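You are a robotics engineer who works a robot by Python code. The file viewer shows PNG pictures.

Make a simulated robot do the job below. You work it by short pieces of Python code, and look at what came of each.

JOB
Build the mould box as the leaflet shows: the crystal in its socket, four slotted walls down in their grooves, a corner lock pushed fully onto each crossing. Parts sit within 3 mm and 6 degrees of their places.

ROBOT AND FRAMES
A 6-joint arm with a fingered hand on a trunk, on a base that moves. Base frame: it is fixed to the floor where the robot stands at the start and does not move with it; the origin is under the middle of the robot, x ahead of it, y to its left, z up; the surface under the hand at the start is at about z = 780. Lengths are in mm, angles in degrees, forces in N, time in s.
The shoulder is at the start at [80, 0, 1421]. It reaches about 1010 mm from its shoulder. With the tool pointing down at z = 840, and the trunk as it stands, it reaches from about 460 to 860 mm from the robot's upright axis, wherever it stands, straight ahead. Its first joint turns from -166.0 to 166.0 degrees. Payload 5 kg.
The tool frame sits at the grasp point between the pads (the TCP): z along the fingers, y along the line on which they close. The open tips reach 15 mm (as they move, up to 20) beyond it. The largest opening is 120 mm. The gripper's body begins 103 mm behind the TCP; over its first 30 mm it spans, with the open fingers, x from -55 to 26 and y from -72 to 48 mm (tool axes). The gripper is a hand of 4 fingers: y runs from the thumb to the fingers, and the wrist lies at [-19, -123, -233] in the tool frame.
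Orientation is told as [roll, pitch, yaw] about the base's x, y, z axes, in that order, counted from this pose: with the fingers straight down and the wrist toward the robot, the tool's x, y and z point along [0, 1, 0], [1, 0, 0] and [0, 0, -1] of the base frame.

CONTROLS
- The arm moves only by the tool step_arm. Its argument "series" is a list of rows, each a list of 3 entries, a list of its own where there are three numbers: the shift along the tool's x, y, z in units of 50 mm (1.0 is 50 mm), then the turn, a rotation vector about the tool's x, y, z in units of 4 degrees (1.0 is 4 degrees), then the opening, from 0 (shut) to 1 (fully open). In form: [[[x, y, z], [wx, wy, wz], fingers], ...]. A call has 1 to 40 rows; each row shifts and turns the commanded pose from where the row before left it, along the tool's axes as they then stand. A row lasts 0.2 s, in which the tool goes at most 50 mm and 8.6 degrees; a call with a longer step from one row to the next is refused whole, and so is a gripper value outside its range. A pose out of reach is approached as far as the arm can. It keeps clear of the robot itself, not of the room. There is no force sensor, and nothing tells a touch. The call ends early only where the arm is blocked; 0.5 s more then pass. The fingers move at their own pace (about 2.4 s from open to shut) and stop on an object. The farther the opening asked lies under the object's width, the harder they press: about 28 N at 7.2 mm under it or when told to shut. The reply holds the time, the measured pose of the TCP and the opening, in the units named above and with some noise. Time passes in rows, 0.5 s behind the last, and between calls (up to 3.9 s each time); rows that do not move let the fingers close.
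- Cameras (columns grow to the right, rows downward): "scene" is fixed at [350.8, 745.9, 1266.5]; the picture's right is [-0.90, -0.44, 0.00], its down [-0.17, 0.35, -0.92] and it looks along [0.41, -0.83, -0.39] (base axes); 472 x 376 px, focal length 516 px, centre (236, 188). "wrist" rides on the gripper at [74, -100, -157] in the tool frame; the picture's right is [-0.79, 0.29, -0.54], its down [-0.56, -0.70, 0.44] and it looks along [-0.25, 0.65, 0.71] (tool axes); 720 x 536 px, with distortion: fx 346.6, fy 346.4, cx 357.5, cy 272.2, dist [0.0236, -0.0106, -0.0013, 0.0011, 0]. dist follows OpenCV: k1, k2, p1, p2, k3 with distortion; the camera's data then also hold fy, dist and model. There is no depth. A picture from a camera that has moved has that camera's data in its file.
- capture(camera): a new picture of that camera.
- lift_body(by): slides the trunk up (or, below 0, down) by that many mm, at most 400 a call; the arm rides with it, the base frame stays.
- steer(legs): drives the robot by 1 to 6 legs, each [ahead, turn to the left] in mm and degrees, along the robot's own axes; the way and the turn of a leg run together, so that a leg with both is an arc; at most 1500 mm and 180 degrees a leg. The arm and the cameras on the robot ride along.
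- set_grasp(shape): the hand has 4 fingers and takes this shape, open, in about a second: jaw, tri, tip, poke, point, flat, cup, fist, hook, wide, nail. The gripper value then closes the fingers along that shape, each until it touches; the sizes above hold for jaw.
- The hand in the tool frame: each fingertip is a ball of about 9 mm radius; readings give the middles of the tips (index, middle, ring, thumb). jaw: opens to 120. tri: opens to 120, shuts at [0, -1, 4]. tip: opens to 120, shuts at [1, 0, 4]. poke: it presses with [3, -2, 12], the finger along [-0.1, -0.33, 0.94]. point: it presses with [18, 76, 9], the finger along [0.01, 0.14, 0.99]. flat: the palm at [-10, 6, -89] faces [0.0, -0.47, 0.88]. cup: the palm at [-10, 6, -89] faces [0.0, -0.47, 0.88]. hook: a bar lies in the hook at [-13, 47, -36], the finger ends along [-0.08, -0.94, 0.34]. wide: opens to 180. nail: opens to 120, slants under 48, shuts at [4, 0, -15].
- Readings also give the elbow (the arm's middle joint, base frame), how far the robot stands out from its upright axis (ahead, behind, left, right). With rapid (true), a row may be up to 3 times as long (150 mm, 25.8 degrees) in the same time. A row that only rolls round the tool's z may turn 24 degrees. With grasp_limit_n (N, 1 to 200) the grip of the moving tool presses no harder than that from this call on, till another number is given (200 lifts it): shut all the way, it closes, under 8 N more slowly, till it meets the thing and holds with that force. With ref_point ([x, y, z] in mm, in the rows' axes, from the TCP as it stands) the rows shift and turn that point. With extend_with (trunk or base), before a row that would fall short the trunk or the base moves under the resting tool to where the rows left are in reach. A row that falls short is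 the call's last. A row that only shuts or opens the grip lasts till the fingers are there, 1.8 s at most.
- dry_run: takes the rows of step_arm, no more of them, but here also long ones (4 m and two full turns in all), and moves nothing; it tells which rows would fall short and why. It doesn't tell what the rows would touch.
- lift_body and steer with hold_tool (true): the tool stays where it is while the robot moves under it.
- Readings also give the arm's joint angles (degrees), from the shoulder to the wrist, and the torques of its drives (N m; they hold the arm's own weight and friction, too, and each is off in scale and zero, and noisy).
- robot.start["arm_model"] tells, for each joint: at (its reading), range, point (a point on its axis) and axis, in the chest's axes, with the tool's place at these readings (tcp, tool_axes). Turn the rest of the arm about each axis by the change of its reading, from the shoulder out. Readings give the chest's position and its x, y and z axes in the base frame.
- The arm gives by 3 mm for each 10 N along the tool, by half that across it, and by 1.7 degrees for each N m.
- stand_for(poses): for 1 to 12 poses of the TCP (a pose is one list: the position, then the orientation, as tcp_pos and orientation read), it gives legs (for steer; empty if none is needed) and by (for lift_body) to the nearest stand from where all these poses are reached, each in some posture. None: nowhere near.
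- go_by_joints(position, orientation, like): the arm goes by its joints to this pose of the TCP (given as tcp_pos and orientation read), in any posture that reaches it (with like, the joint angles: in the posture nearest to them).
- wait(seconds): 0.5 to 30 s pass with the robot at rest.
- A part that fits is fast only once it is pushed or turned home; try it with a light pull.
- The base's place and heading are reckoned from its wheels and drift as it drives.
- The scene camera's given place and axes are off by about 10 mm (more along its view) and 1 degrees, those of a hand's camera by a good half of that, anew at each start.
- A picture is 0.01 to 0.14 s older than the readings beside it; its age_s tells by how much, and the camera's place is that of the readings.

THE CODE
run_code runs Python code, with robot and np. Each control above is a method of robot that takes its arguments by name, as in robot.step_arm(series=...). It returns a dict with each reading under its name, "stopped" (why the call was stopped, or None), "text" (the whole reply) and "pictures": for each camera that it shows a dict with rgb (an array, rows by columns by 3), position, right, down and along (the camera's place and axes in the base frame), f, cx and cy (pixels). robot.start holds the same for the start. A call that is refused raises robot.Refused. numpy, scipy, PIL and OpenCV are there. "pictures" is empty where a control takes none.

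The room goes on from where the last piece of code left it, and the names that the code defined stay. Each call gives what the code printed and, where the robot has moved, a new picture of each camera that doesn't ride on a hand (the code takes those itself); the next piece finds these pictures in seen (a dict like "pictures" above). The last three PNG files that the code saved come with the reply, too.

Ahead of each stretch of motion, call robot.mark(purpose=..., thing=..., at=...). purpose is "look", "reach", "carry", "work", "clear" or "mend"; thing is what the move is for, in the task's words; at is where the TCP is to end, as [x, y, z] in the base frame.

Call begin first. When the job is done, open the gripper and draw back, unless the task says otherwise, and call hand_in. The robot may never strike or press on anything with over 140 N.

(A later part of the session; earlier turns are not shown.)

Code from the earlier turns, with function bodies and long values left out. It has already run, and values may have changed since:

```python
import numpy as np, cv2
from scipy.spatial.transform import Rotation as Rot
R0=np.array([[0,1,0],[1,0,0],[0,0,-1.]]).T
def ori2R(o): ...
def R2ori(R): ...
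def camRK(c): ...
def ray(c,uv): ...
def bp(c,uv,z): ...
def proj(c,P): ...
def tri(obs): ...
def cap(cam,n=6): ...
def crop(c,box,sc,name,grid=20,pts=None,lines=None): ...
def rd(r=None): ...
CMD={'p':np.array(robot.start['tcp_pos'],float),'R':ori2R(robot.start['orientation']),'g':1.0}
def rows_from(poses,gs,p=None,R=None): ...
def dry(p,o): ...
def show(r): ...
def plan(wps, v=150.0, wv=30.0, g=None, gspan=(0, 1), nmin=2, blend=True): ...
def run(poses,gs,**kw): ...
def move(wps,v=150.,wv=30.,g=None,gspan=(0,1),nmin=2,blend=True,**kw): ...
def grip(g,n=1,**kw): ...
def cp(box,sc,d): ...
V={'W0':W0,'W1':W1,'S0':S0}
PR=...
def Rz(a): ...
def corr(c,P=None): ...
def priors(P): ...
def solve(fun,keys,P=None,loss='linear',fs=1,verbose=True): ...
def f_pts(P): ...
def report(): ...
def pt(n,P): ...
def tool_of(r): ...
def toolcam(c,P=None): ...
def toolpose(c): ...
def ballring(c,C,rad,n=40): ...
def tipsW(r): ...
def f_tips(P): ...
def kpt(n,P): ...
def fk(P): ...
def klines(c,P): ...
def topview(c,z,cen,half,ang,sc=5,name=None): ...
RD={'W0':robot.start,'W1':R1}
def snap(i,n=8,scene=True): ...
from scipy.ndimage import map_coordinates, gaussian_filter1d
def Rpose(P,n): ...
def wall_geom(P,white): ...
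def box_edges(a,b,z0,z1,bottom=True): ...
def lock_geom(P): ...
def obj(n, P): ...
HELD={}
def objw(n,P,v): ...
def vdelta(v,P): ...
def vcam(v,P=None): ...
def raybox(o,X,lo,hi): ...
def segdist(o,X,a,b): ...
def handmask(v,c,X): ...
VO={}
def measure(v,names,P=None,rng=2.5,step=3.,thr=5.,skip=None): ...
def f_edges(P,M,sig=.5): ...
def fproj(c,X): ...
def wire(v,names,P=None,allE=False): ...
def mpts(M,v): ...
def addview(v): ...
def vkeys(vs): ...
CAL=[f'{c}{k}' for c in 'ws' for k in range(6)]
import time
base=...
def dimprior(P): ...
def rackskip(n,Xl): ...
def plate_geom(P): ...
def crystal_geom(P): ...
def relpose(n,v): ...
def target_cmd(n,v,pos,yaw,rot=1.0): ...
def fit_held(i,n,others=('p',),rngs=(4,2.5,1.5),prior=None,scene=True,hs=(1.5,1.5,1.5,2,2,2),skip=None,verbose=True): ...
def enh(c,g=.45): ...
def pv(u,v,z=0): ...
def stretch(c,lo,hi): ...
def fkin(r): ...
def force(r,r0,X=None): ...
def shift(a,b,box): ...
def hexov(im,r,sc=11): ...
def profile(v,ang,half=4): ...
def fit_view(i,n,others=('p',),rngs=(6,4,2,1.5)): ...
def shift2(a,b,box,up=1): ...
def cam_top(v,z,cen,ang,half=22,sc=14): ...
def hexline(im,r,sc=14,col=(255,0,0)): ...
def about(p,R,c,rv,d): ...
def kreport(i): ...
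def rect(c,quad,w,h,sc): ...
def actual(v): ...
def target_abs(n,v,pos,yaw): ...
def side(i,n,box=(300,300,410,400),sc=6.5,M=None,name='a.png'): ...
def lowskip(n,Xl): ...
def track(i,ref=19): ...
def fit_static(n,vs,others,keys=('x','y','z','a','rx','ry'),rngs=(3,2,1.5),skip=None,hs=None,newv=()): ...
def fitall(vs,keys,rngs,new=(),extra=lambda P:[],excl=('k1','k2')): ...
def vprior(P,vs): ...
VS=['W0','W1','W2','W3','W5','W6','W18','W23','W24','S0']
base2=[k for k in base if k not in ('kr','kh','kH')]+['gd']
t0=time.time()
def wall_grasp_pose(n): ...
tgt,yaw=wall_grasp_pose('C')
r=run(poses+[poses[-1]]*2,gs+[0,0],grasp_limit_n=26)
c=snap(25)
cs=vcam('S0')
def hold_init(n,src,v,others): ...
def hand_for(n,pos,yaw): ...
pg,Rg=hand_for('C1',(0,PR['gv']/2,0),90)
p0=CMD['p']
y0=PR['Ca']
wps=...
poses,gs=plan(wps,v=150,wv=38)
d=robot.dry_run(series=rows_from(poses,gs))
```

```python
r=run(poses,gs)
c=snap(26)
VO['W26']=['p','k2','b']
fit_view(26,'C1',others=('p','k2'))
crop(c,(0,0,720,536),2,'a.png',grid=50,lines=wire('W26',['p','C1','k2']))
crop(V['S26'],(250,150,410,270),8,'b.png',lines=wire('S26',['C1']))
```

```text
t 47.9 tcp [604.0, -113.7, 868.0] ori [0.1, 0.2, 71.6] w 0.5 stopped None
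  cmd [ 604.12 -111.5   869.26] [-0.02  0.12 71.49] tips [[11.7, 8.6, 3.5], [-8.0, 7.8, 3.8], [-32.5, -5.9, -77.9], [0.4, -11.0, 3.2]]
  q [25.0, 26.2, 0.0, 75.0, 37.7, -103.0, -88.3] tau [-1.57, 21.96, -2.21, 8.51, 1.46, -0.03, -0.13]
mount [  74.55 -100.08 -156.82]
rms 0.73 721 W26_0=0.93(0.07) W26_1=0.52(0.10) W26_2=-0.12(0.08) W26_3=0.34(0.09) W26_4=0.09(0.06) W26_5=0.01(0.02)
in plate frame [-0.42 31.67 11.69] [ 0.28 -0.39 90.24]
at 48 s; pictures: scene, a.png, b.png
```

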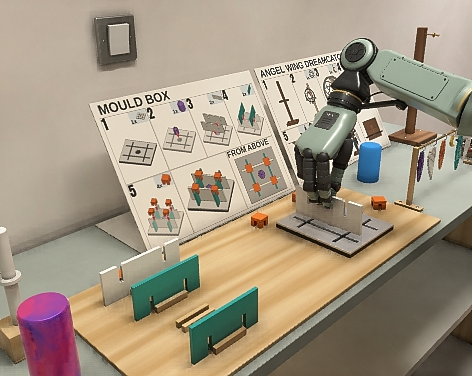

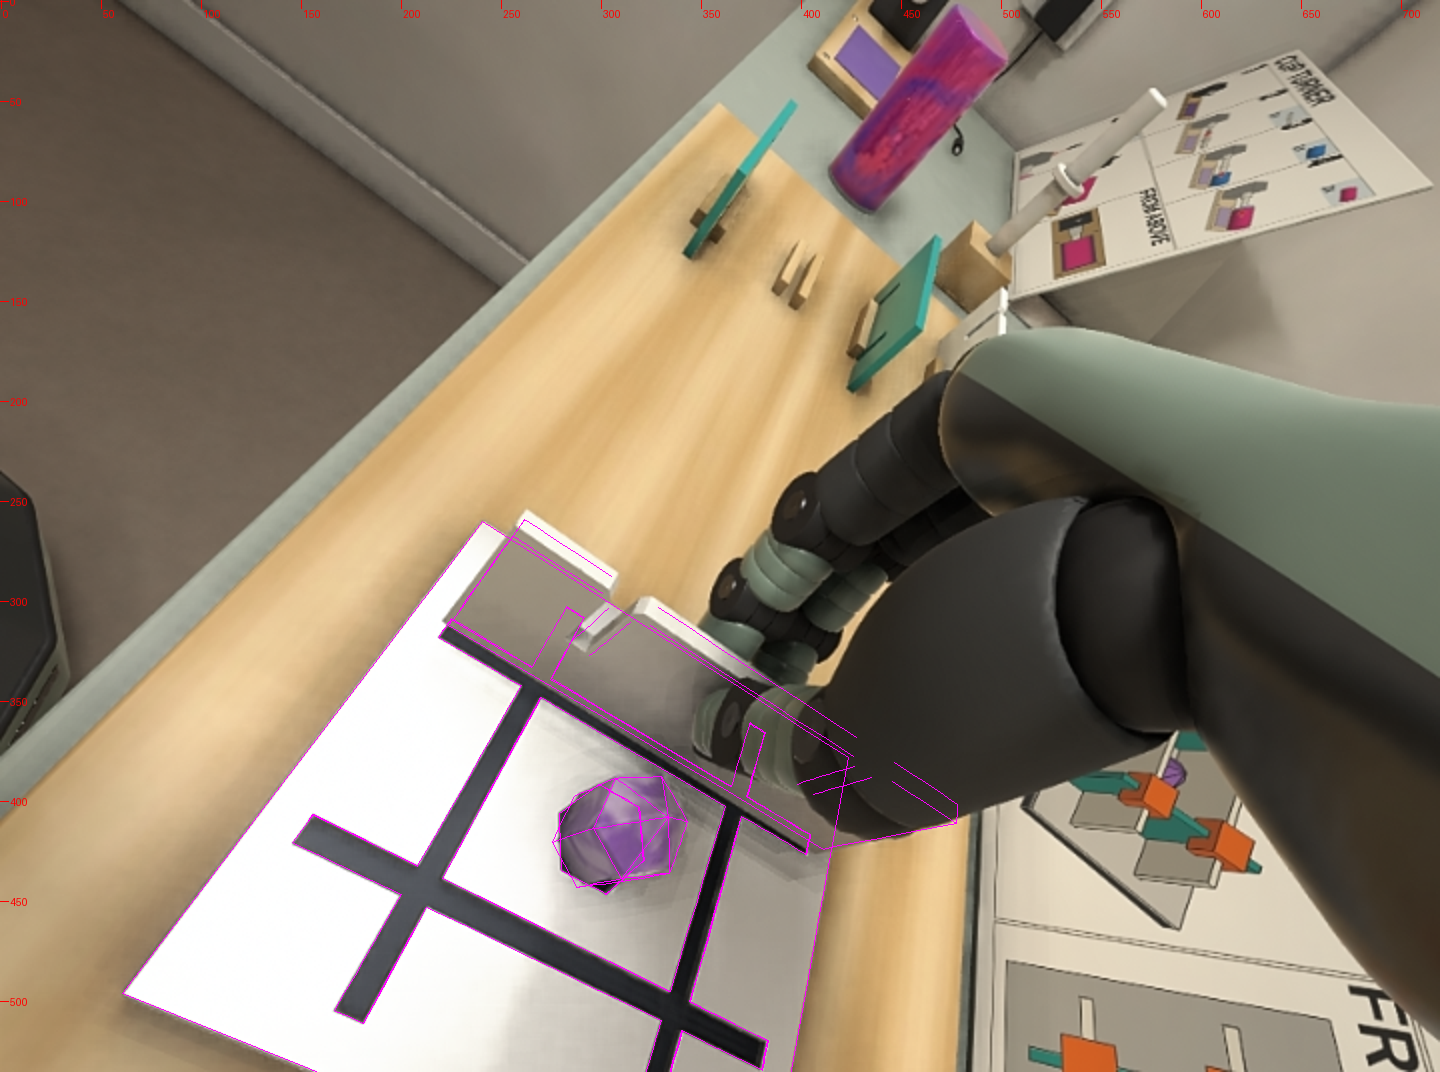

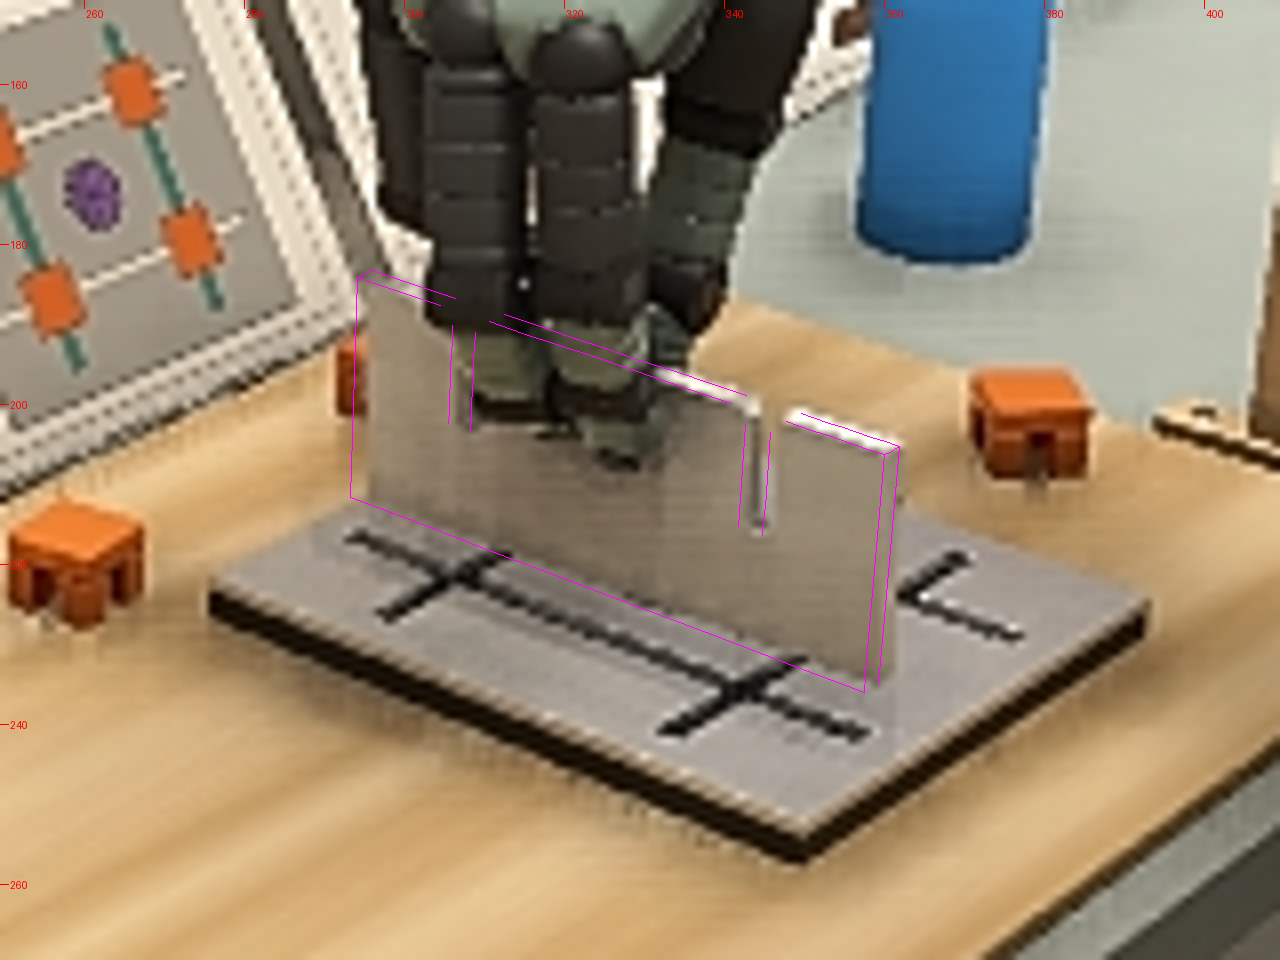

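```python
VO['W26']=['p','k2','b','B','D','C1']; VO['S26']=VO['W26']
VS+=['W26']
M=fitall(VS,CAL+base2,(2,1.5),new=['W26'])
PR.update(k2x=PR['px'],k2y=PR['py'],k2z=PR['z0']+PR['ph']-4)
PR.update(C1x=-4.,C1ry=5.)
M=fit_held(26,'C1',others=('p','k2'),rngs=(5,4,3,2,1.5),hs=(5,2,2,5,5,8))
side(26,['C1'],box=(200,240,440,440),sc=3.2,M=M)
crop(V['W26'],(200,240,440,440),6,'c.png',lines=wire('W26',['C1']),pts=mpts(M,'W26'))
crop(V['S26'],(280,170,380,250),13,'b.png',lines=wire('S26',['C1']),pts=mpts(M,'S26'))
```

```text
rms 0.39 4229 w0=-6.49(0.97) w1=1.36(0.86) w2=4.96(1.39) w3=0.17(0.07) w4=-0.59(0.07) w5=-0.00(0.08) s0=0.39(1.27) s1=-5.89(1.72) s2=-3.78(1.73) s3=-0.71(0.06) s4=-0.83(0.09) s5=0.64(0.06) z0=787.88(1.69) H=59.76(0.14) T=5.91(0.03) Lw=149.70(0.26) Lt=124.61(0.26) sw=6.76(0.12) gu=83.81(0.15) gv=65.76(0.13) pu=172.73(0.34) pv=148.61(0.28) ph=13.41(0.22) gw=7.51(0.05) glu=151.45(0.32) glv=126.50(0.33) hr=15.95(0.14) bu=303.60(0.47) bv=695.75(1.06) tz=-0.27(1.53) Ax=814.79(0.58) Ay=181.43(0.68) Aa=-18.25(0.09) Bx=753.05(0.58) By=201.66(0.67) Ba=-18.21(0.10) Cx=691.36(0.59) Cy=221.88(0.67) Ca=-18.14(0.10) Dx=629.53(0.62) Dy=242.21(0.69) Da=-18.25(0.10) kx=800.53(0.58) ky=31.08(0.62) ka=34.63(0.67) px=592.87(0.65) py=-143.12(0.58) pa=-18.21(0.09) bx=661.57(0.57) by=6.65(0.58) ba=-18.28(0.08) gd=0.55(0.12) W0_0=-0.15(0.60) W0_1=-0.12(0.65) W0_2=0.20(0.61) W0_3=-0.02(0.10) W0_4=0.01(0.09) W0_5=-0.10(0.10) W1_0=-0.14(0.39) W1_1=-0.77(0.45) W1_2=-0.32(0.35) W1_3=0.01(0.06) W1_4=0.03(0.07) W1_5=0.02(0.06) W2_0=0.75(0.40) W2_1=0.17(0.44) W2_2=0.18(0.37) W2_3=-0.03(0.08) W2_4=0.04(0.07) W2_5=0.06(0.07) W3_0=-0.47(0.41) W3_1=-0.63(0.44) W3_2=0.07(0.35) W3_3=-0.01(0.06) W3_4=-0.03(0.06) W3_5=-0.06(0.06) W5_0=-0.20(0.42) W5_1=0.13(0.39) W5_2=-0.05(0.33) W5_3=0.08(0.07) W5_4=-0.17(0.07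) W5_5=0.07(0.06) W6_0=0.18(0.43) W6_1=0.44(0.41) W6_2=0.06(0.33) W6_3=-0.02(0.06) W6_4=-0.03(0.06) W6_5=0.09(0.06) W18_0=-0.65(0.44) W18_1=-0.46(0.45) W18_2=0.62(0.33) W18_3=0.05(0.07) W18_4=-0.01(0.06) W18_5=-0.17(0.07) W23_0=0.34(0.44) W23_1=-0.14(0.44) W23_2=-0.73(0.35) W23_3=-0.10(0.13) W23_4=0.03(0.09) W23_5=0.04(0.07) W24_0=0.10(0.44) W24_1=0.89(0.51) W24_2=0.57(0.33) W24_3=-0.02(0.06) W24_4=0.06(0.06) W24_5=-0.09(0.06) W26_0=0.58(0.57) W26_1=0.22(0.71) W26_2=-0.02(0.34) W26_3=0.12(0.06) W26_4=0.16(0.09) W26_5=0.04(0.06)
rms 0.89 983 C1x=-4.71(0.09) C1y=3.51(0.11) C1z=-54.71(0.17) C1a=0.81(0.11) C1rx=1.66(0.13) C1ry=6.64(0.10) W26_0=0.48(0.07) W26_1=-0.23(0.12) W26_2=0.20(0.11) W26_3=0.50(0.11) W26_4=0.04(0.05) W26_5=0.04(0.02)
W26p 570 0.11 | W26k2 96 0.73 | W26C1 170 0.27 | S26C1 135 0.50
in plate frame [-3.31 26.88 11.23] [ 1.91  6.2  90.8 ]
at 48 s; pictures: a.png, c.png, b.png
```

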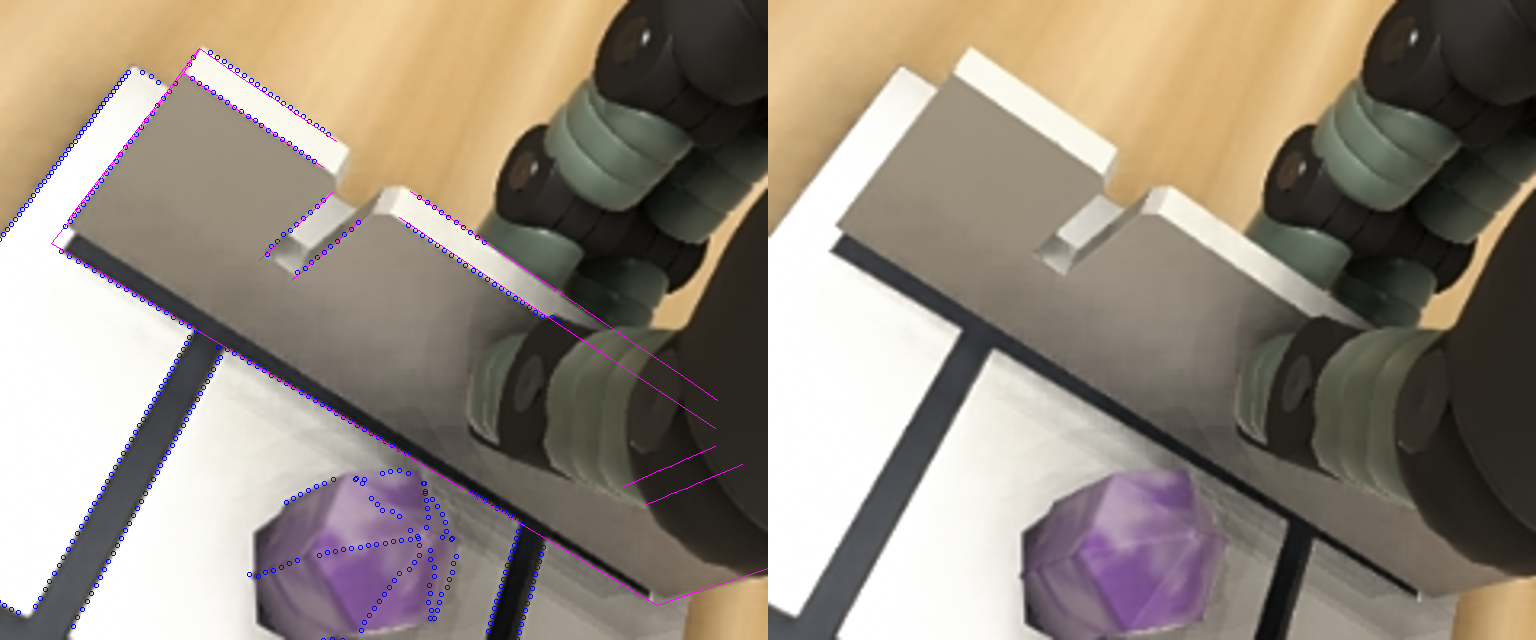

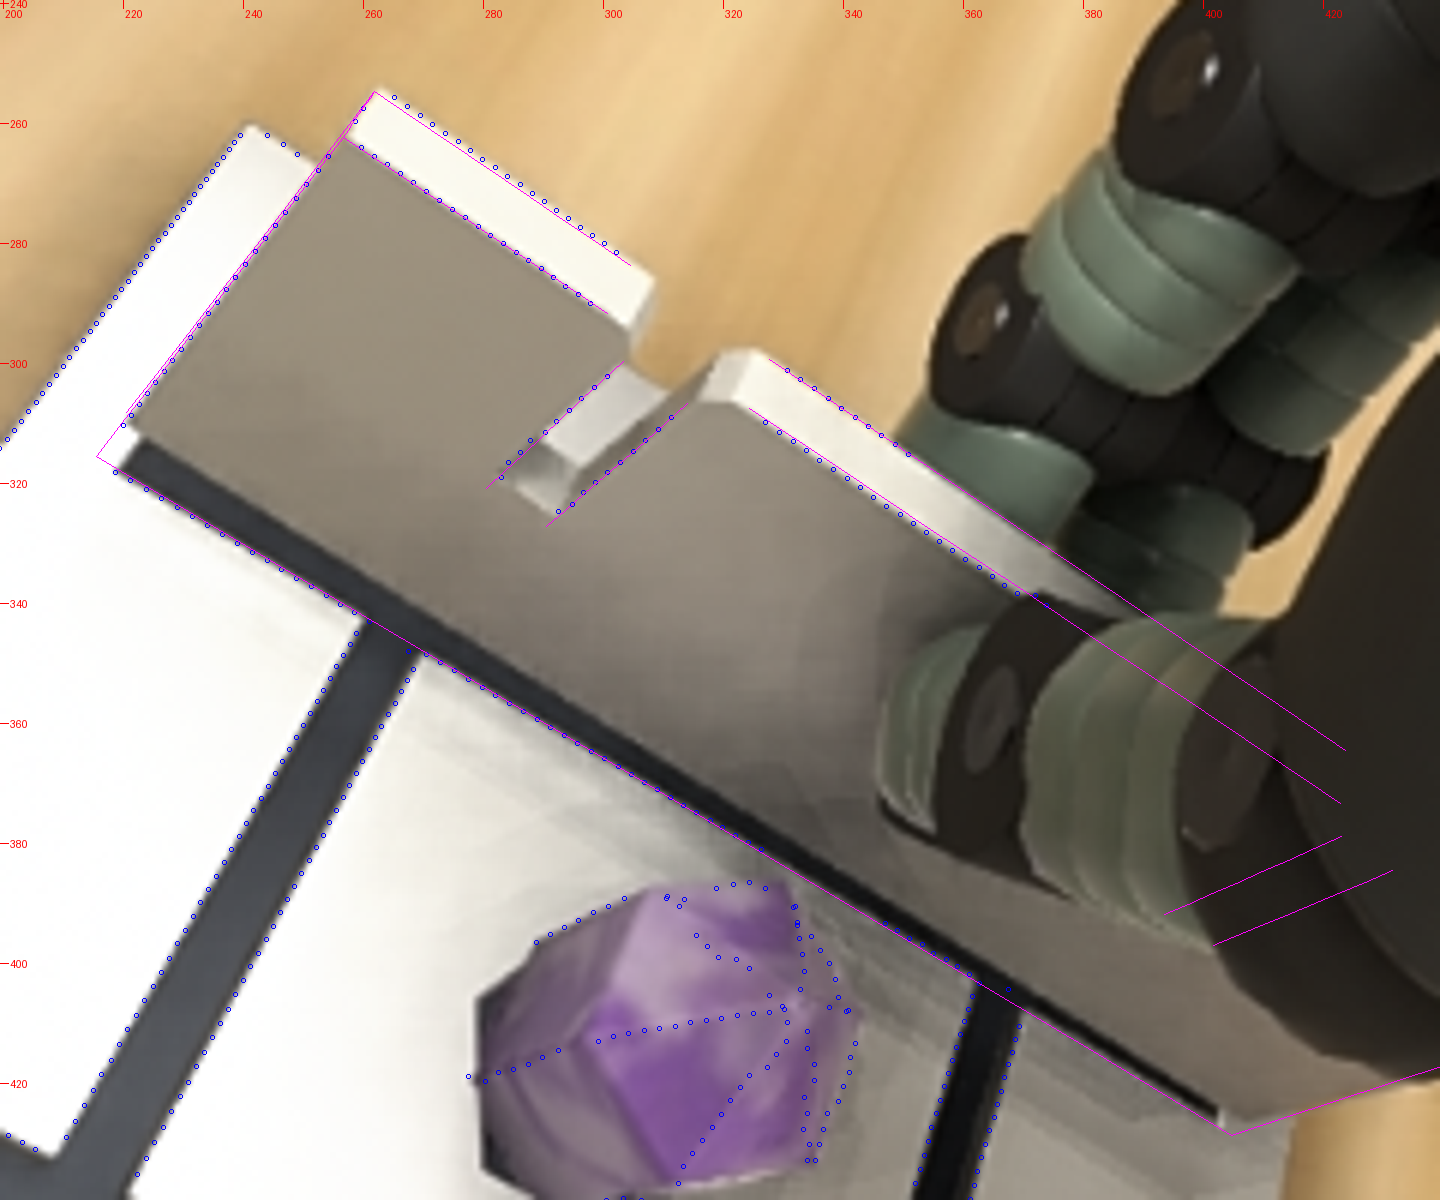

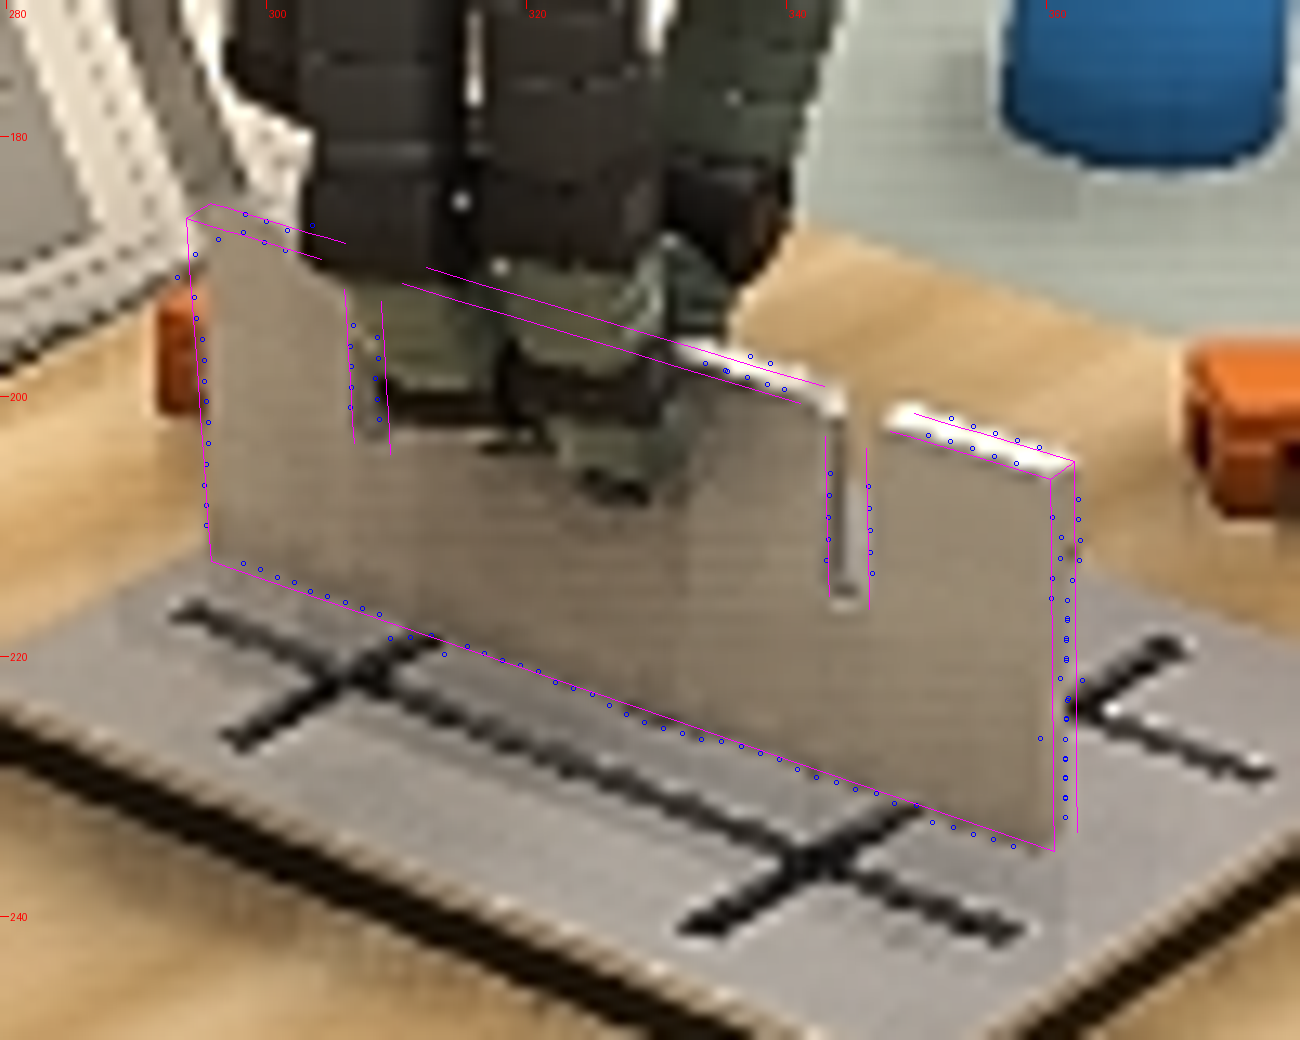

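```python
def measure(v,names,P=None,rng=2.5,step=3.,thr=5.,skip=None):
    P=PR if P is None else P
    c=vcam(v,P); img=V[v]['rgb'].astype(np.float32); Hh,Ww=img.shape[:2]; out=[]
    occ=[objw(n,P,v)[1:]+(n,) for n in VO[v]]
    for n in names:
        E,B,R,t=objw(n,P,v); ol=R.T@(c['position']-t); ids=[];ss=[];Xs=[];Ds=[];In=[]
        for i,e in enumerate(E):
            a,b=np.array(e[0],float),np.array(e[1],float); d=ol-(a+b)/2; d/=np.linalg.norm(d); f1,f2=e[2]@d,e[3]@d
            if max(f1,f2)<.03: continue
            if len(e)>4 and min(f1,f2)>0.0: continue
            inn=np.zeros(3)
            if n[0] in 'ABCD':
                if v[0]=='S' and (np.allclose(e[2],e[3]) or (abs(e[3][1])>.5 and min(f1,f2)>0)): continue
                if v[0]=='W' and abs(e[3][1])>.5 and abs(e[2][0])>.5 and f1<0 and f2<.12: continue
                if abs(e[2][0])>.5 and f1>.2 and not np.allclose(e[2],e[3]): inn=-e[3]*(6. if v[0]=='W' else 8.)
            if ((R@a+t-c['position'])@c['along'])<30 or ((R@b+t-c['position'])@c['along'])<30: continue
            uv=proj(c,[R@a+t,R@b+t]); l=np.linalg.norm(uv[1]-uv[0])
            if l<4.5 or l>3000: continue
            k=max(1,int((l-4)/step)); s=(2+(np.arange(k)+.5)*(l-4)/k)/l
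            ids+=[i]*k; ss+=list(s); Xs+=list((a+(b-a)*s[:,None])@R.T+t); Ds+=[R@(b-a)/np.linalg.norm(b-a)]*k; In+=[R@inn]*k
        if not ids: continue
        ids=np.array(ids);ss=np.array(ss);Xs=np.array(Xs);Ds=np.array(Ds);In=np.array(In)
        uv=proj(c,Xs); tg=proj(c,Xs+Ds*.5)-uv; tg/=np.linalg.norm(tg,axis=1)[:,None]; nm=np.c_[-tg[:,1],tg[:,0]]
        ok=(uv[:,0]>5)&(uv[:,0]<Ww-6)&(uv[:,1]>5)&(uv[:,1]<Hh-6)&~handmask(v,c,Xs)
        dirs=Xs-c['position']; ok&=(dirs@c['along'])/np.linalg.norm(dirs,axis=1)>.55
        for Bs,Rb,tb,nb in occ:
            if nb==n: continue
            for lo,hi in Bs: ok&=~raybox(Rb.T@(c['position']-tb),(Xs-tb)@Rb,np.array(lo)-[.8,.8,.8*(nb[0]!='p')],np.array(hi)+[.8,.8,.3])
        if skip is not None: ok&=~skip(n,(Xs-t)@R)
        ids,ss,uv,tg,nm,Xs,In=ids[ok],ss[ok],uv[ok],tg[ok],nm[ok],Xs[ok],In[ok]
        if not len(ids): continue
        ui=proj(c,Xs+In*(1+max(0,rng-2)/3)); sg=np.sign(((ui-uv)*nm).sum(1))*(np.linalg.norm(In,axis=1)>0)
        ref=cv2.remap(img,ui[None,:,0].astype(np.float32),ui[None,:,1].astype(np.float32),cv2.INTER_LINEAR)[0]
        off=np.arange(-rng-2,rng+2.01,.25)
        G=uv[:,None,None]+off[None,:,None,None]*nm[:,None,None]+np.array([-1.2,-.4,.4,1.2])[None,None,:,None]*tg[:,None,None]
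        G=G.reshape(len(uv),-1,2).astype(np.float32)
        pr=cv2.remap(img,G[...,0],G[...,1],cv2.INTER_CUBIC).reshape(len(uv),len(off),4,3).mean(2)
        g=np.linalg.norm(gaussian_filter1d(pr,1.5,axis=1,order=1),axis=2)*4
        ms=[];keep=[]
        for j in range(len(uv)):
            pk=[k for k in range(1,len(off)-1) if g[j,k]>=g[j,k-1] and g[j,k]>g[j,k+1] and abs(off[k])<=rng and g[j,k]>thr]
            if sg[j]: pk=[k for k in pk if np.linalg.norm(pr[j,k+int(6*sg[j])]-ref[j])<45]
            if not pk: continue
            k=max(pk,key=lambda k:np.sqrt(g[j,k])*np.exp(-(off[k]/rng)**2*1.0))
            dk=.5*(g[j,k-1]-g[j,k+1])/(g[j,k-1]-2*g[j,k]+g[j,k+1])
            ms.append(uv[j]+nm[j]*(off[k]+dk*.25));keep.append(j)
        if keep: out.append((v,n,ids[keep],ss[keep],np.array(ms),nm[keep]))
    return out
def fit_held(i,n,others=('p',),occl=('k2',),rngs=(4,2.5,1.5),scene=True,hs=(1.5,1.5,1.5,2,2,2),skip=None,verbose=True,view=True):
    w,s_=f'W{i}',f'S{i}'; addview(w); HELD[w]={n};HELD[s_]={n}; VO[w]=list(others)+list(occl)+[n]; VO[s_]=list(VO[w])
    if view:
        for rng in (6,4,2,1.5):
            M=measure(w,list(others),rng=rng,step=3,skip=skip)
            solve(lambda P:np.r_[f_edges(P,M,.5),vprior(P,[w])],vkeys([w]),loss='soft_l1',verbose=False)
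    hk=[n+k for k in ['x','y','z','a','rx','ry']]; h0=np.array([PR[k] for k in hk])
    for j,rng in enumerate(rngs):
        M=measure(w,list(others),rng=1.5,step=3,skip=skip)+measure(w,[n],rng=rng,step=2.,skip=skip)+(measure(s_,[n],rng=min(rng,1.5),step=1.5,skip=skip) if scene and j>0 else [])
        solve(lambda P:np.r_[f_edges(P,M,.5),vprior(P,[w]),(np.array([P[k] for k in hk])-h0)/np.array(hs)],hk+vkeys([w]),loss='soft_l1',fs=.6,verbose=verbose and j==len(rngs)-1)
    print(' | '.join(f"{m[0]}{m[1]} {len(m[2])} {np.median(abs(f_edges(PR,[m],1))):.2f}" for m in M))
    print('in plate frame',*relpose(n,w),' hand-cmd',actual(w)[0]-CMD['p'])
    return M
PR.update(C1x=-2.,C1y=2,C1z=-54,C1ry=3.,C1rx=0,C1a=0)
M=fit_held(26,'C1',rngs=(6,5,4,3,2,1.5),hs=(5,2,2,5,5,8))
crop(V['W26'],(200,240,440,440),6,'c.png',lines=wire('W26',['C1']),pts=mpts(M,'W26'))
crop(V['S26'],(280,170,380,250),13,'b.png',lines=wire('S26',['C1']),pts=mpts(M,'S26'))
```

```text
rms 0.42 837 C1x=-2.08(0.08) C1y=3.10(0.08) C1z=-53.32(0.14) C1a=-0.45(0.08) C1rx=1.13(0.11) C1ry=2.44(0.06) W26_0=0.59(0.09) W26_1=0.34(0.09) W26_2=-0.14(0.08) W26_3=0.00(0.08) W26_4=0.15(0.07) W26_5=0.02(0.02)
W26p 511 0.09 | W26C1 213 0.05 | S26C1 101 0.15
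in plate frame [-2.92 29.61 12.31] [ 1.34  2.51 89.5 ]  hand-cmd [-0.97 -1.59 -2.34]
at 48 s; pictures: c.png, b.png
```

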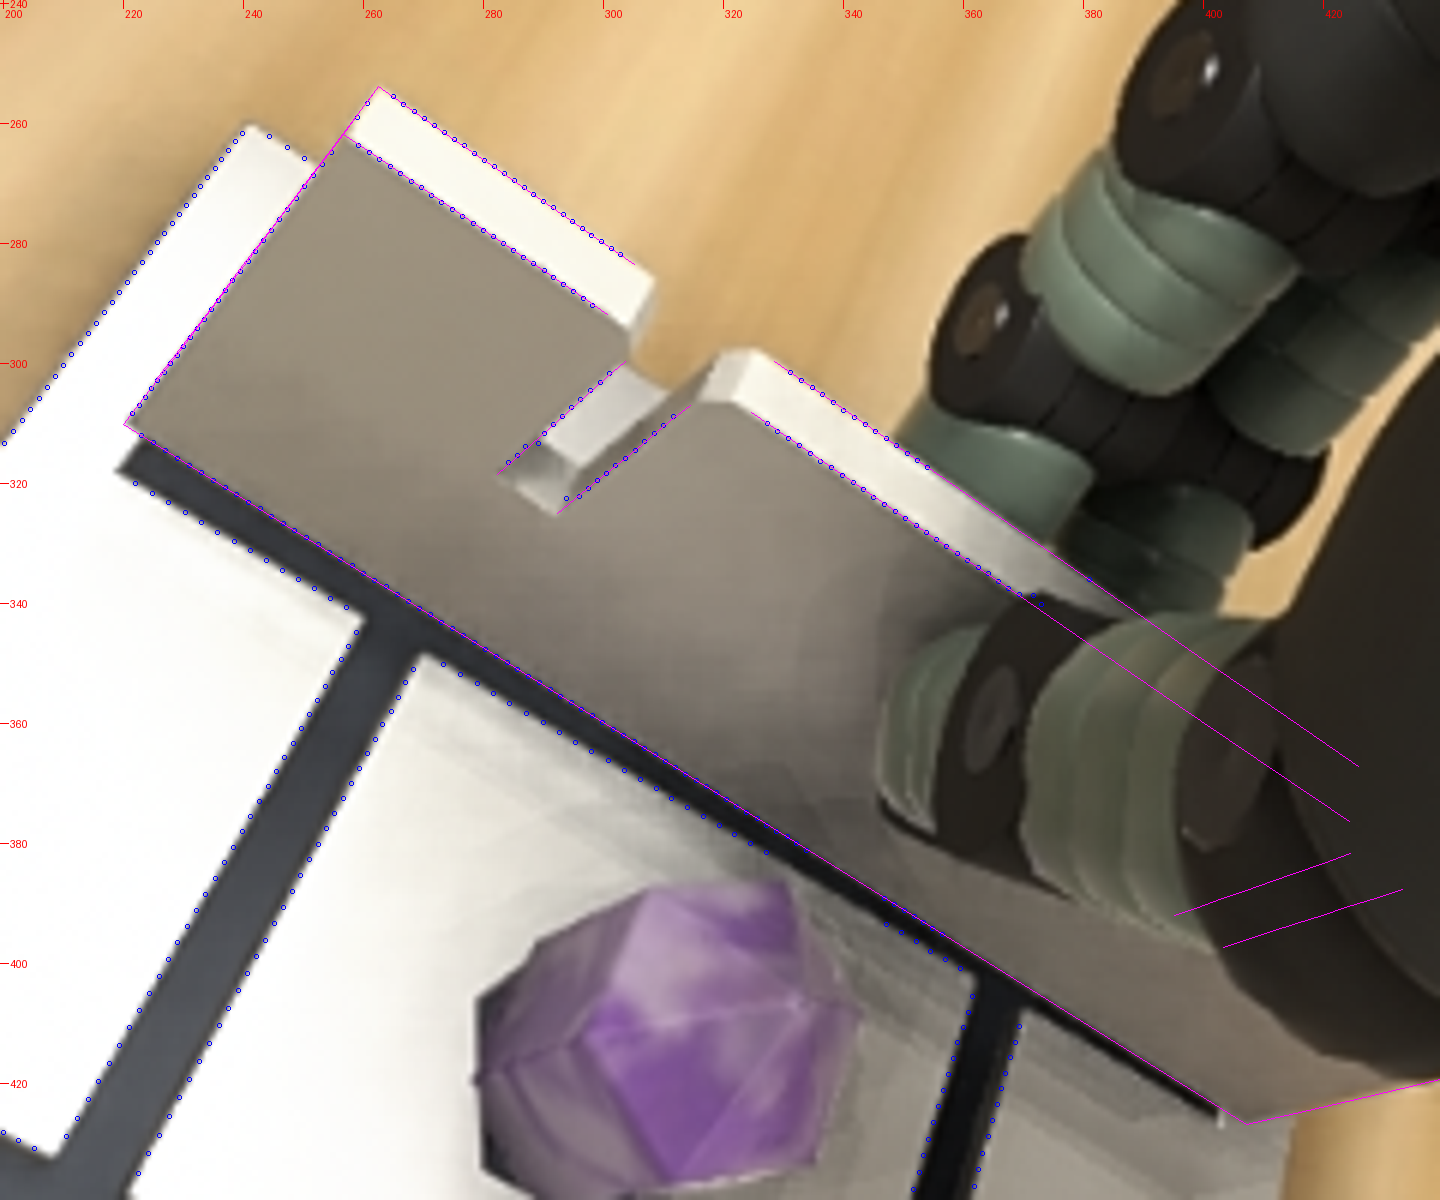

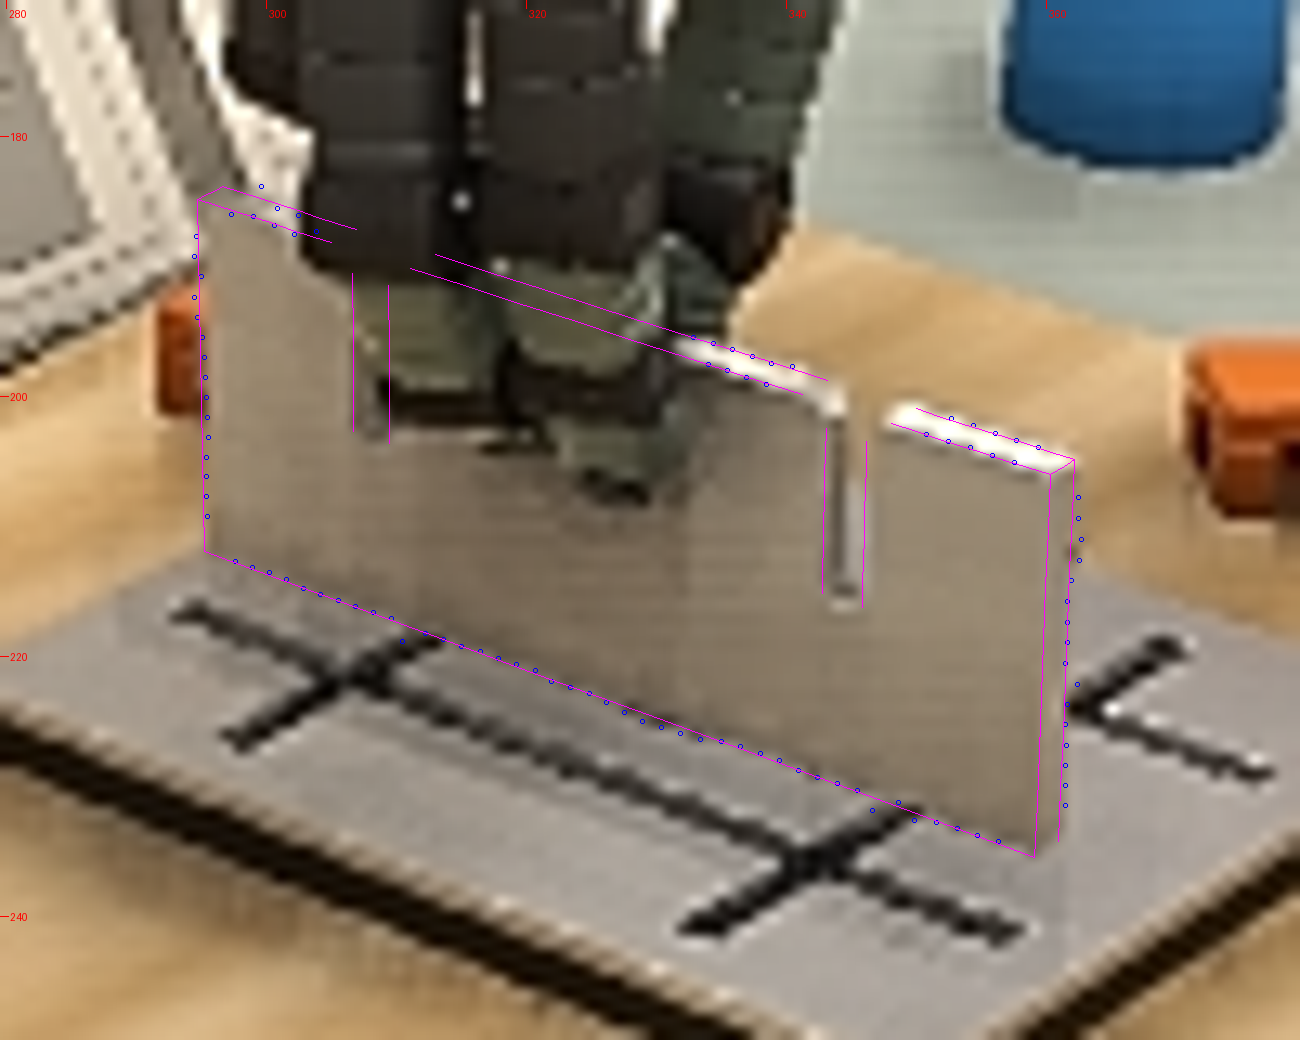

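```python
gv2=PR['gv']/2
p,R=target_cmd('C1','W26',(0,gv2,2.5),90)
r=move([(p+[0,0,3],R),(p,R)],v=20,wv=8)
c=snap(27)
M=fit_held(27,'C1',rngs=(2,1.5,1.5),hs=(1,1,1,1,1,1))
crop(V['W27'],(200,240,440,440),6,'c.png',lines=wire('W27',['C1']),pts=mpts(M,'W27'))
```

```text
t 49.1 tcp [605.0, -111.1, 860.1] ori [-1.5, -2.2, 72.1] w 0.5 stopped None
  cmd [ 605.89 -111.17  859.64] [-1.37 -2.38 72.04] tips [[11.7, 8.6, 3.5], [-8.0, 7.8, 3.8], [-32.5, -5.9, -77.9], [2.1, -9.3, 2.6]]
  q [25.9, 25.6, 0.0, 73.8, 39.9, -101.1, -91.1] tau [-1.37, 22.34, -1.92, 8.54, 1.53, 0.07, -0.14]
mount [  73.68 -101.06 -155.07]
rms 0.44 864 C1x=-1.98(0.07) C1y=3.25(0.10) C1z=-53.52(0.13) C1a=-0.36(0.08) C1rx=1.33(0.11) C1ry=2.45(0.06) W27_0=0.41(0.06) W27_1=-0.09(0.08) W27_2=1.70(0.08) W27_3=-0.01(0.08) W27_4=0.05(0.06) W27_5=0.09(0.02)
W27p 529 0.08 | W27C1 221 0.06 | S27C1 102 0.15
in plate frame [-0.45 32.77  3.8 ] [-0.09  0.23 89.99]  hand-cmd [-1.41 -1.35 -0.92]
at 49 s; pictures: scene, c.png
```

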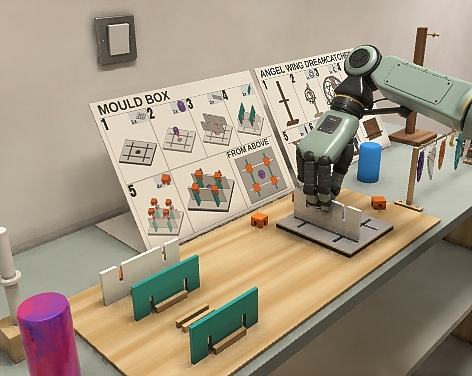

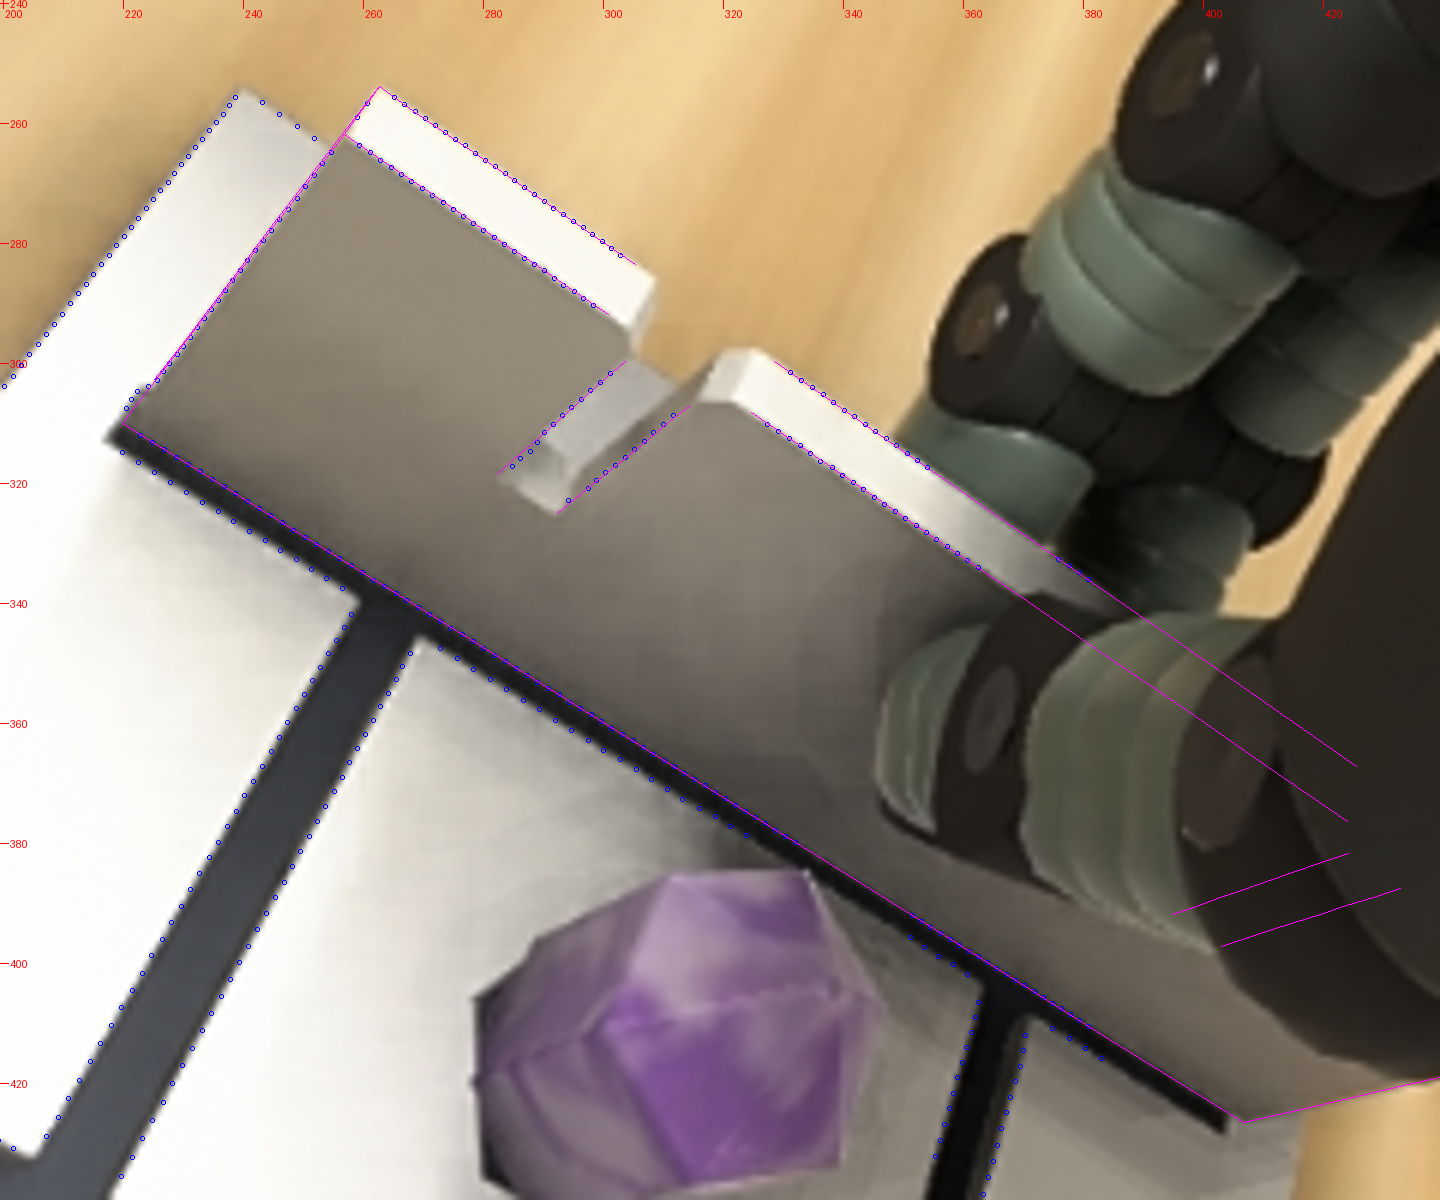

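```python
p=CMD['p'];R=CMD['R']
r=run([(p+pv(*d),R) for d in [(.45,.1,-1.2),(.45,.1,-3),(.45,.1,-5),(.45,.1,-7.5),(.45,.1,-10.5)]],[0]*5)
c=snap(28)
lowW=lambda n,X:(X[:,2]<7) if n[0] in 'ABCD' else np.zeros(len(X),bool)
M=fit_held(28,'C1',rngs=(3,2,1.5),hs=(1.5,1.5,1.5,1,1.5,1.5),skip=lowW); print(force(r,RD['W27']))
crop(V['W28'],(200,240,440,440),6,'c.png',lines=wire('W28',['C1']),pts=mpts(M,'W28'))
```

```text
t 50.4 tcp [607.0, -112.2, 853.5] ori [-1.7, -2.3, 72.1] w 0.9 stopped None
  cmd [ 606.35 -111.21  849.14] [-1.37 -2.38 72.04] tips [[11.0, 9.1, 5.4], [-8.3, 7.4, 2.8], [-32.5, -5.9, -77.9], [2.1, -9.3, 2.6]]
  q [25.9, 25.9, 0.0, 72.4, 39.8, -100.2, -91.8] tau [-0.69, 18.39, -1.99, 5.84, 0.24, 0.43, -0.42]
mount [  74.14 -101.56 -158.17]
rms 0.83 688 C1x=2.40(0.86) C1y=3.54(0.16) C1z=-56.40(0.30) C1a=3.12(0.25) C1rx=1.36(0.19) C1ry=2.64(0.86) W28_0=0.54(0.07) W28_1=0.80(0.07) W28_2=0.88(0.08) W28_3=-0.01(0.08) W28_4=0.08(0.07) W28_5=0.06(0.02)
W28p 527 0.08 | W28C1 97 0.31 | S28C1 52 0.80
in plate frame [ 0.74 37.03 -3.47] [-0.28  0.47 93.42]  hand-cmd [-0.68 -1.99  5.03]
(array([-1.08,  0.91,  9.02]), array([ 0.13,  0.06, -0.07, -0.19,  0.07, -0.05, -0.1 ]))
at 50 s; pictures: scene, c.png
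```

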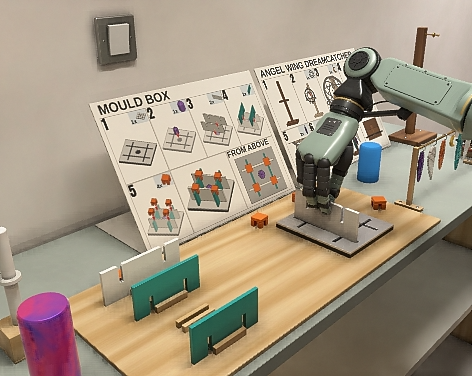

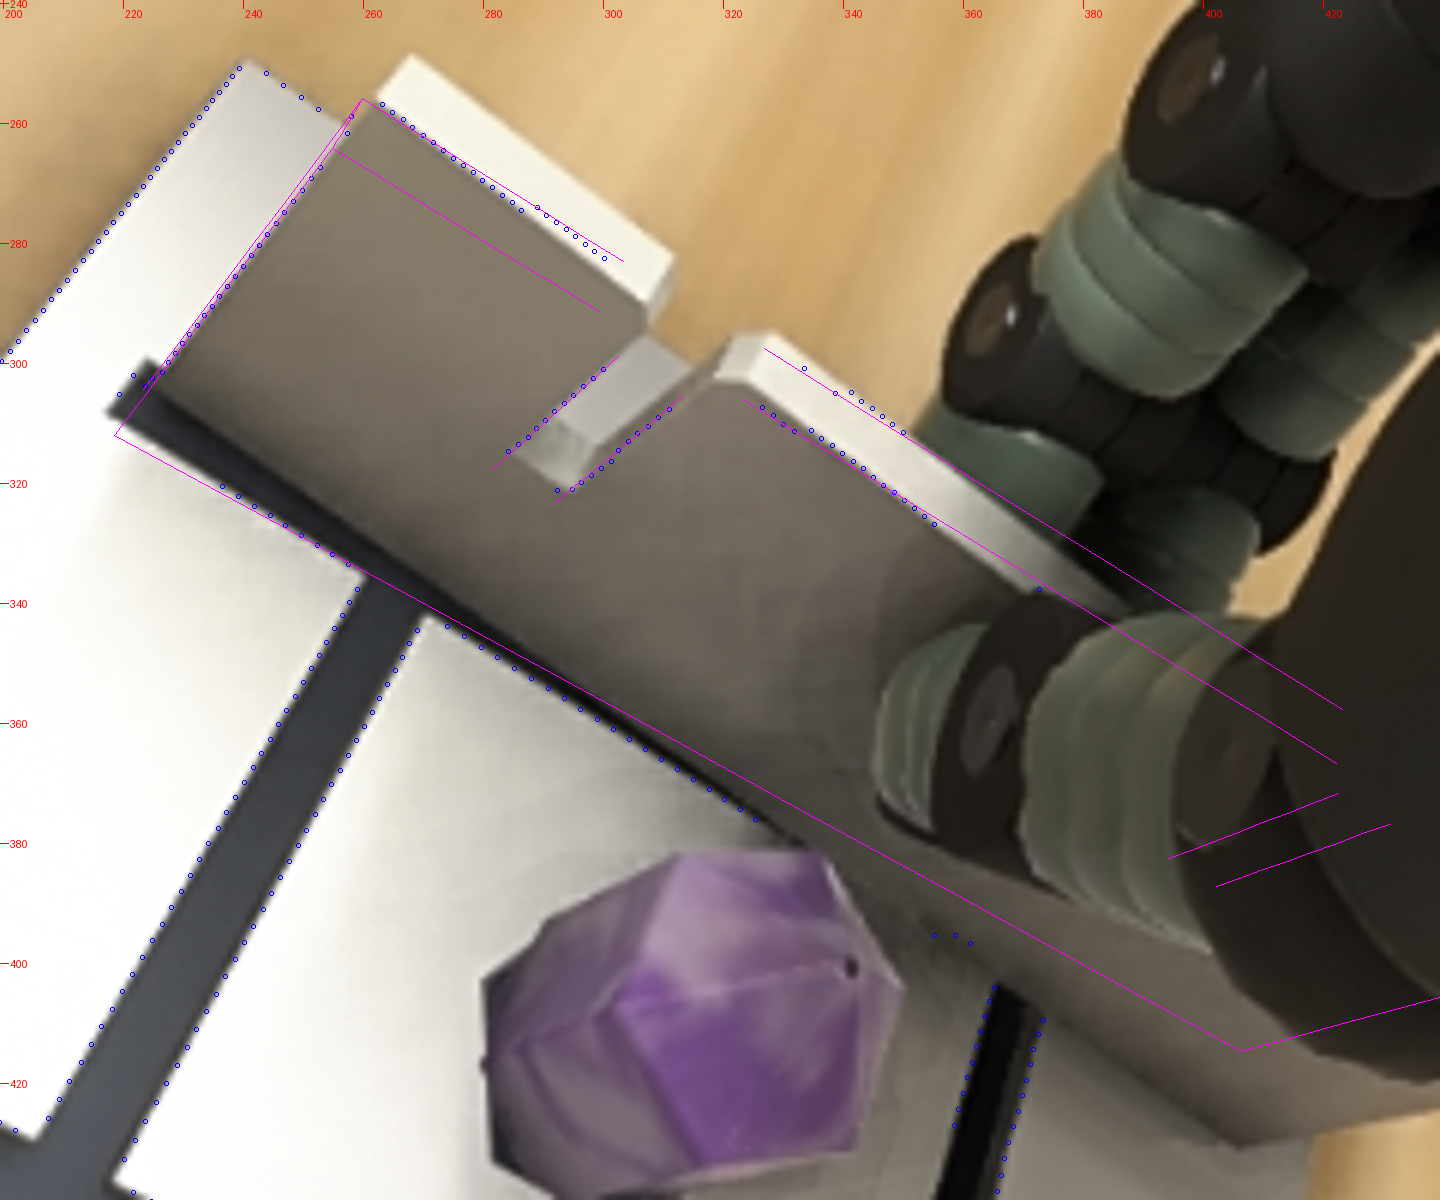

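```python
K27=dict(C1x=-1.98,C1y=3.25,C1z=-53.52,C1a=-.36,C1rx=1.33,C1ry=2.45)
PR.update(K27); PR.update(C1rx=5.,C1y=5.,C1z=-52.)
def belowskip(v,zmin=.8):
    def f(n,X):
        if n[0] not in 'ABCD': return np.zeros(len(X),bool)
        _,_,R,t=objw(n,PR,v); return (X@R.T+t)[:,2]<PR['z0']+PR['ph']+zmin
    return f
M=fit_held(28,'C1',rngs=(5,4,3,2,1.5),hs=(3,3,3,3,4,3),skip=belowskip('W28'))
def corners(n,v):
    _,_,R,t=objw(n,PR,v); _,_,Rp,tp=obj('p',PR); L=PR['Lw'] if n[0] in 'AC' else PR['Lt']
    print('bottom ends',[Rp.T@(R@[0,s*L/2,0]+t-tp) for s in (1,-1)])
corners('C1','W28')
crop(V['W28'],(200,240,440,440),6,'c.png',lines=wire('W28',['C1']),pts=mpts(M,'W28'))
crop(V['S28'],(280,170,380,250),13,'b.png',lines=wire('S28',['C1']),pts=mpts(M,'S28'))
crop(V['S28'],(280,170,380,250),13,'a.png')
```

```text
rms 0.42 758 C1x=-1.43(0.46) C1y=3.20(0.09) C1z=-52.74(0.17) C1a=-3.53(0.11) C1rx=1.36(0.13) C1ry=1.87(0.45) W28_0=0.53(0.06) W28_1=0.78(0.07) W28_2=0.90(0.07) W28_3=0.01(0.08) W28_4=0.08(0.07) W28_5=0.07(0.02)
W28p 531 0.08 | W28C1 156 0.06 | S28C1 59 0.14
in plate frame [ 1.   33.05  0.08] [-0.02 -0.5  86.81]  hand-cmd [-0.69 -2.01  5.06]
bottom ends [array([-73.73,  37.22,   0.05]), array([75.74, 28.89,  0.1 ])]
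at 50 s; pictures: c.png, b.png, a.png
```

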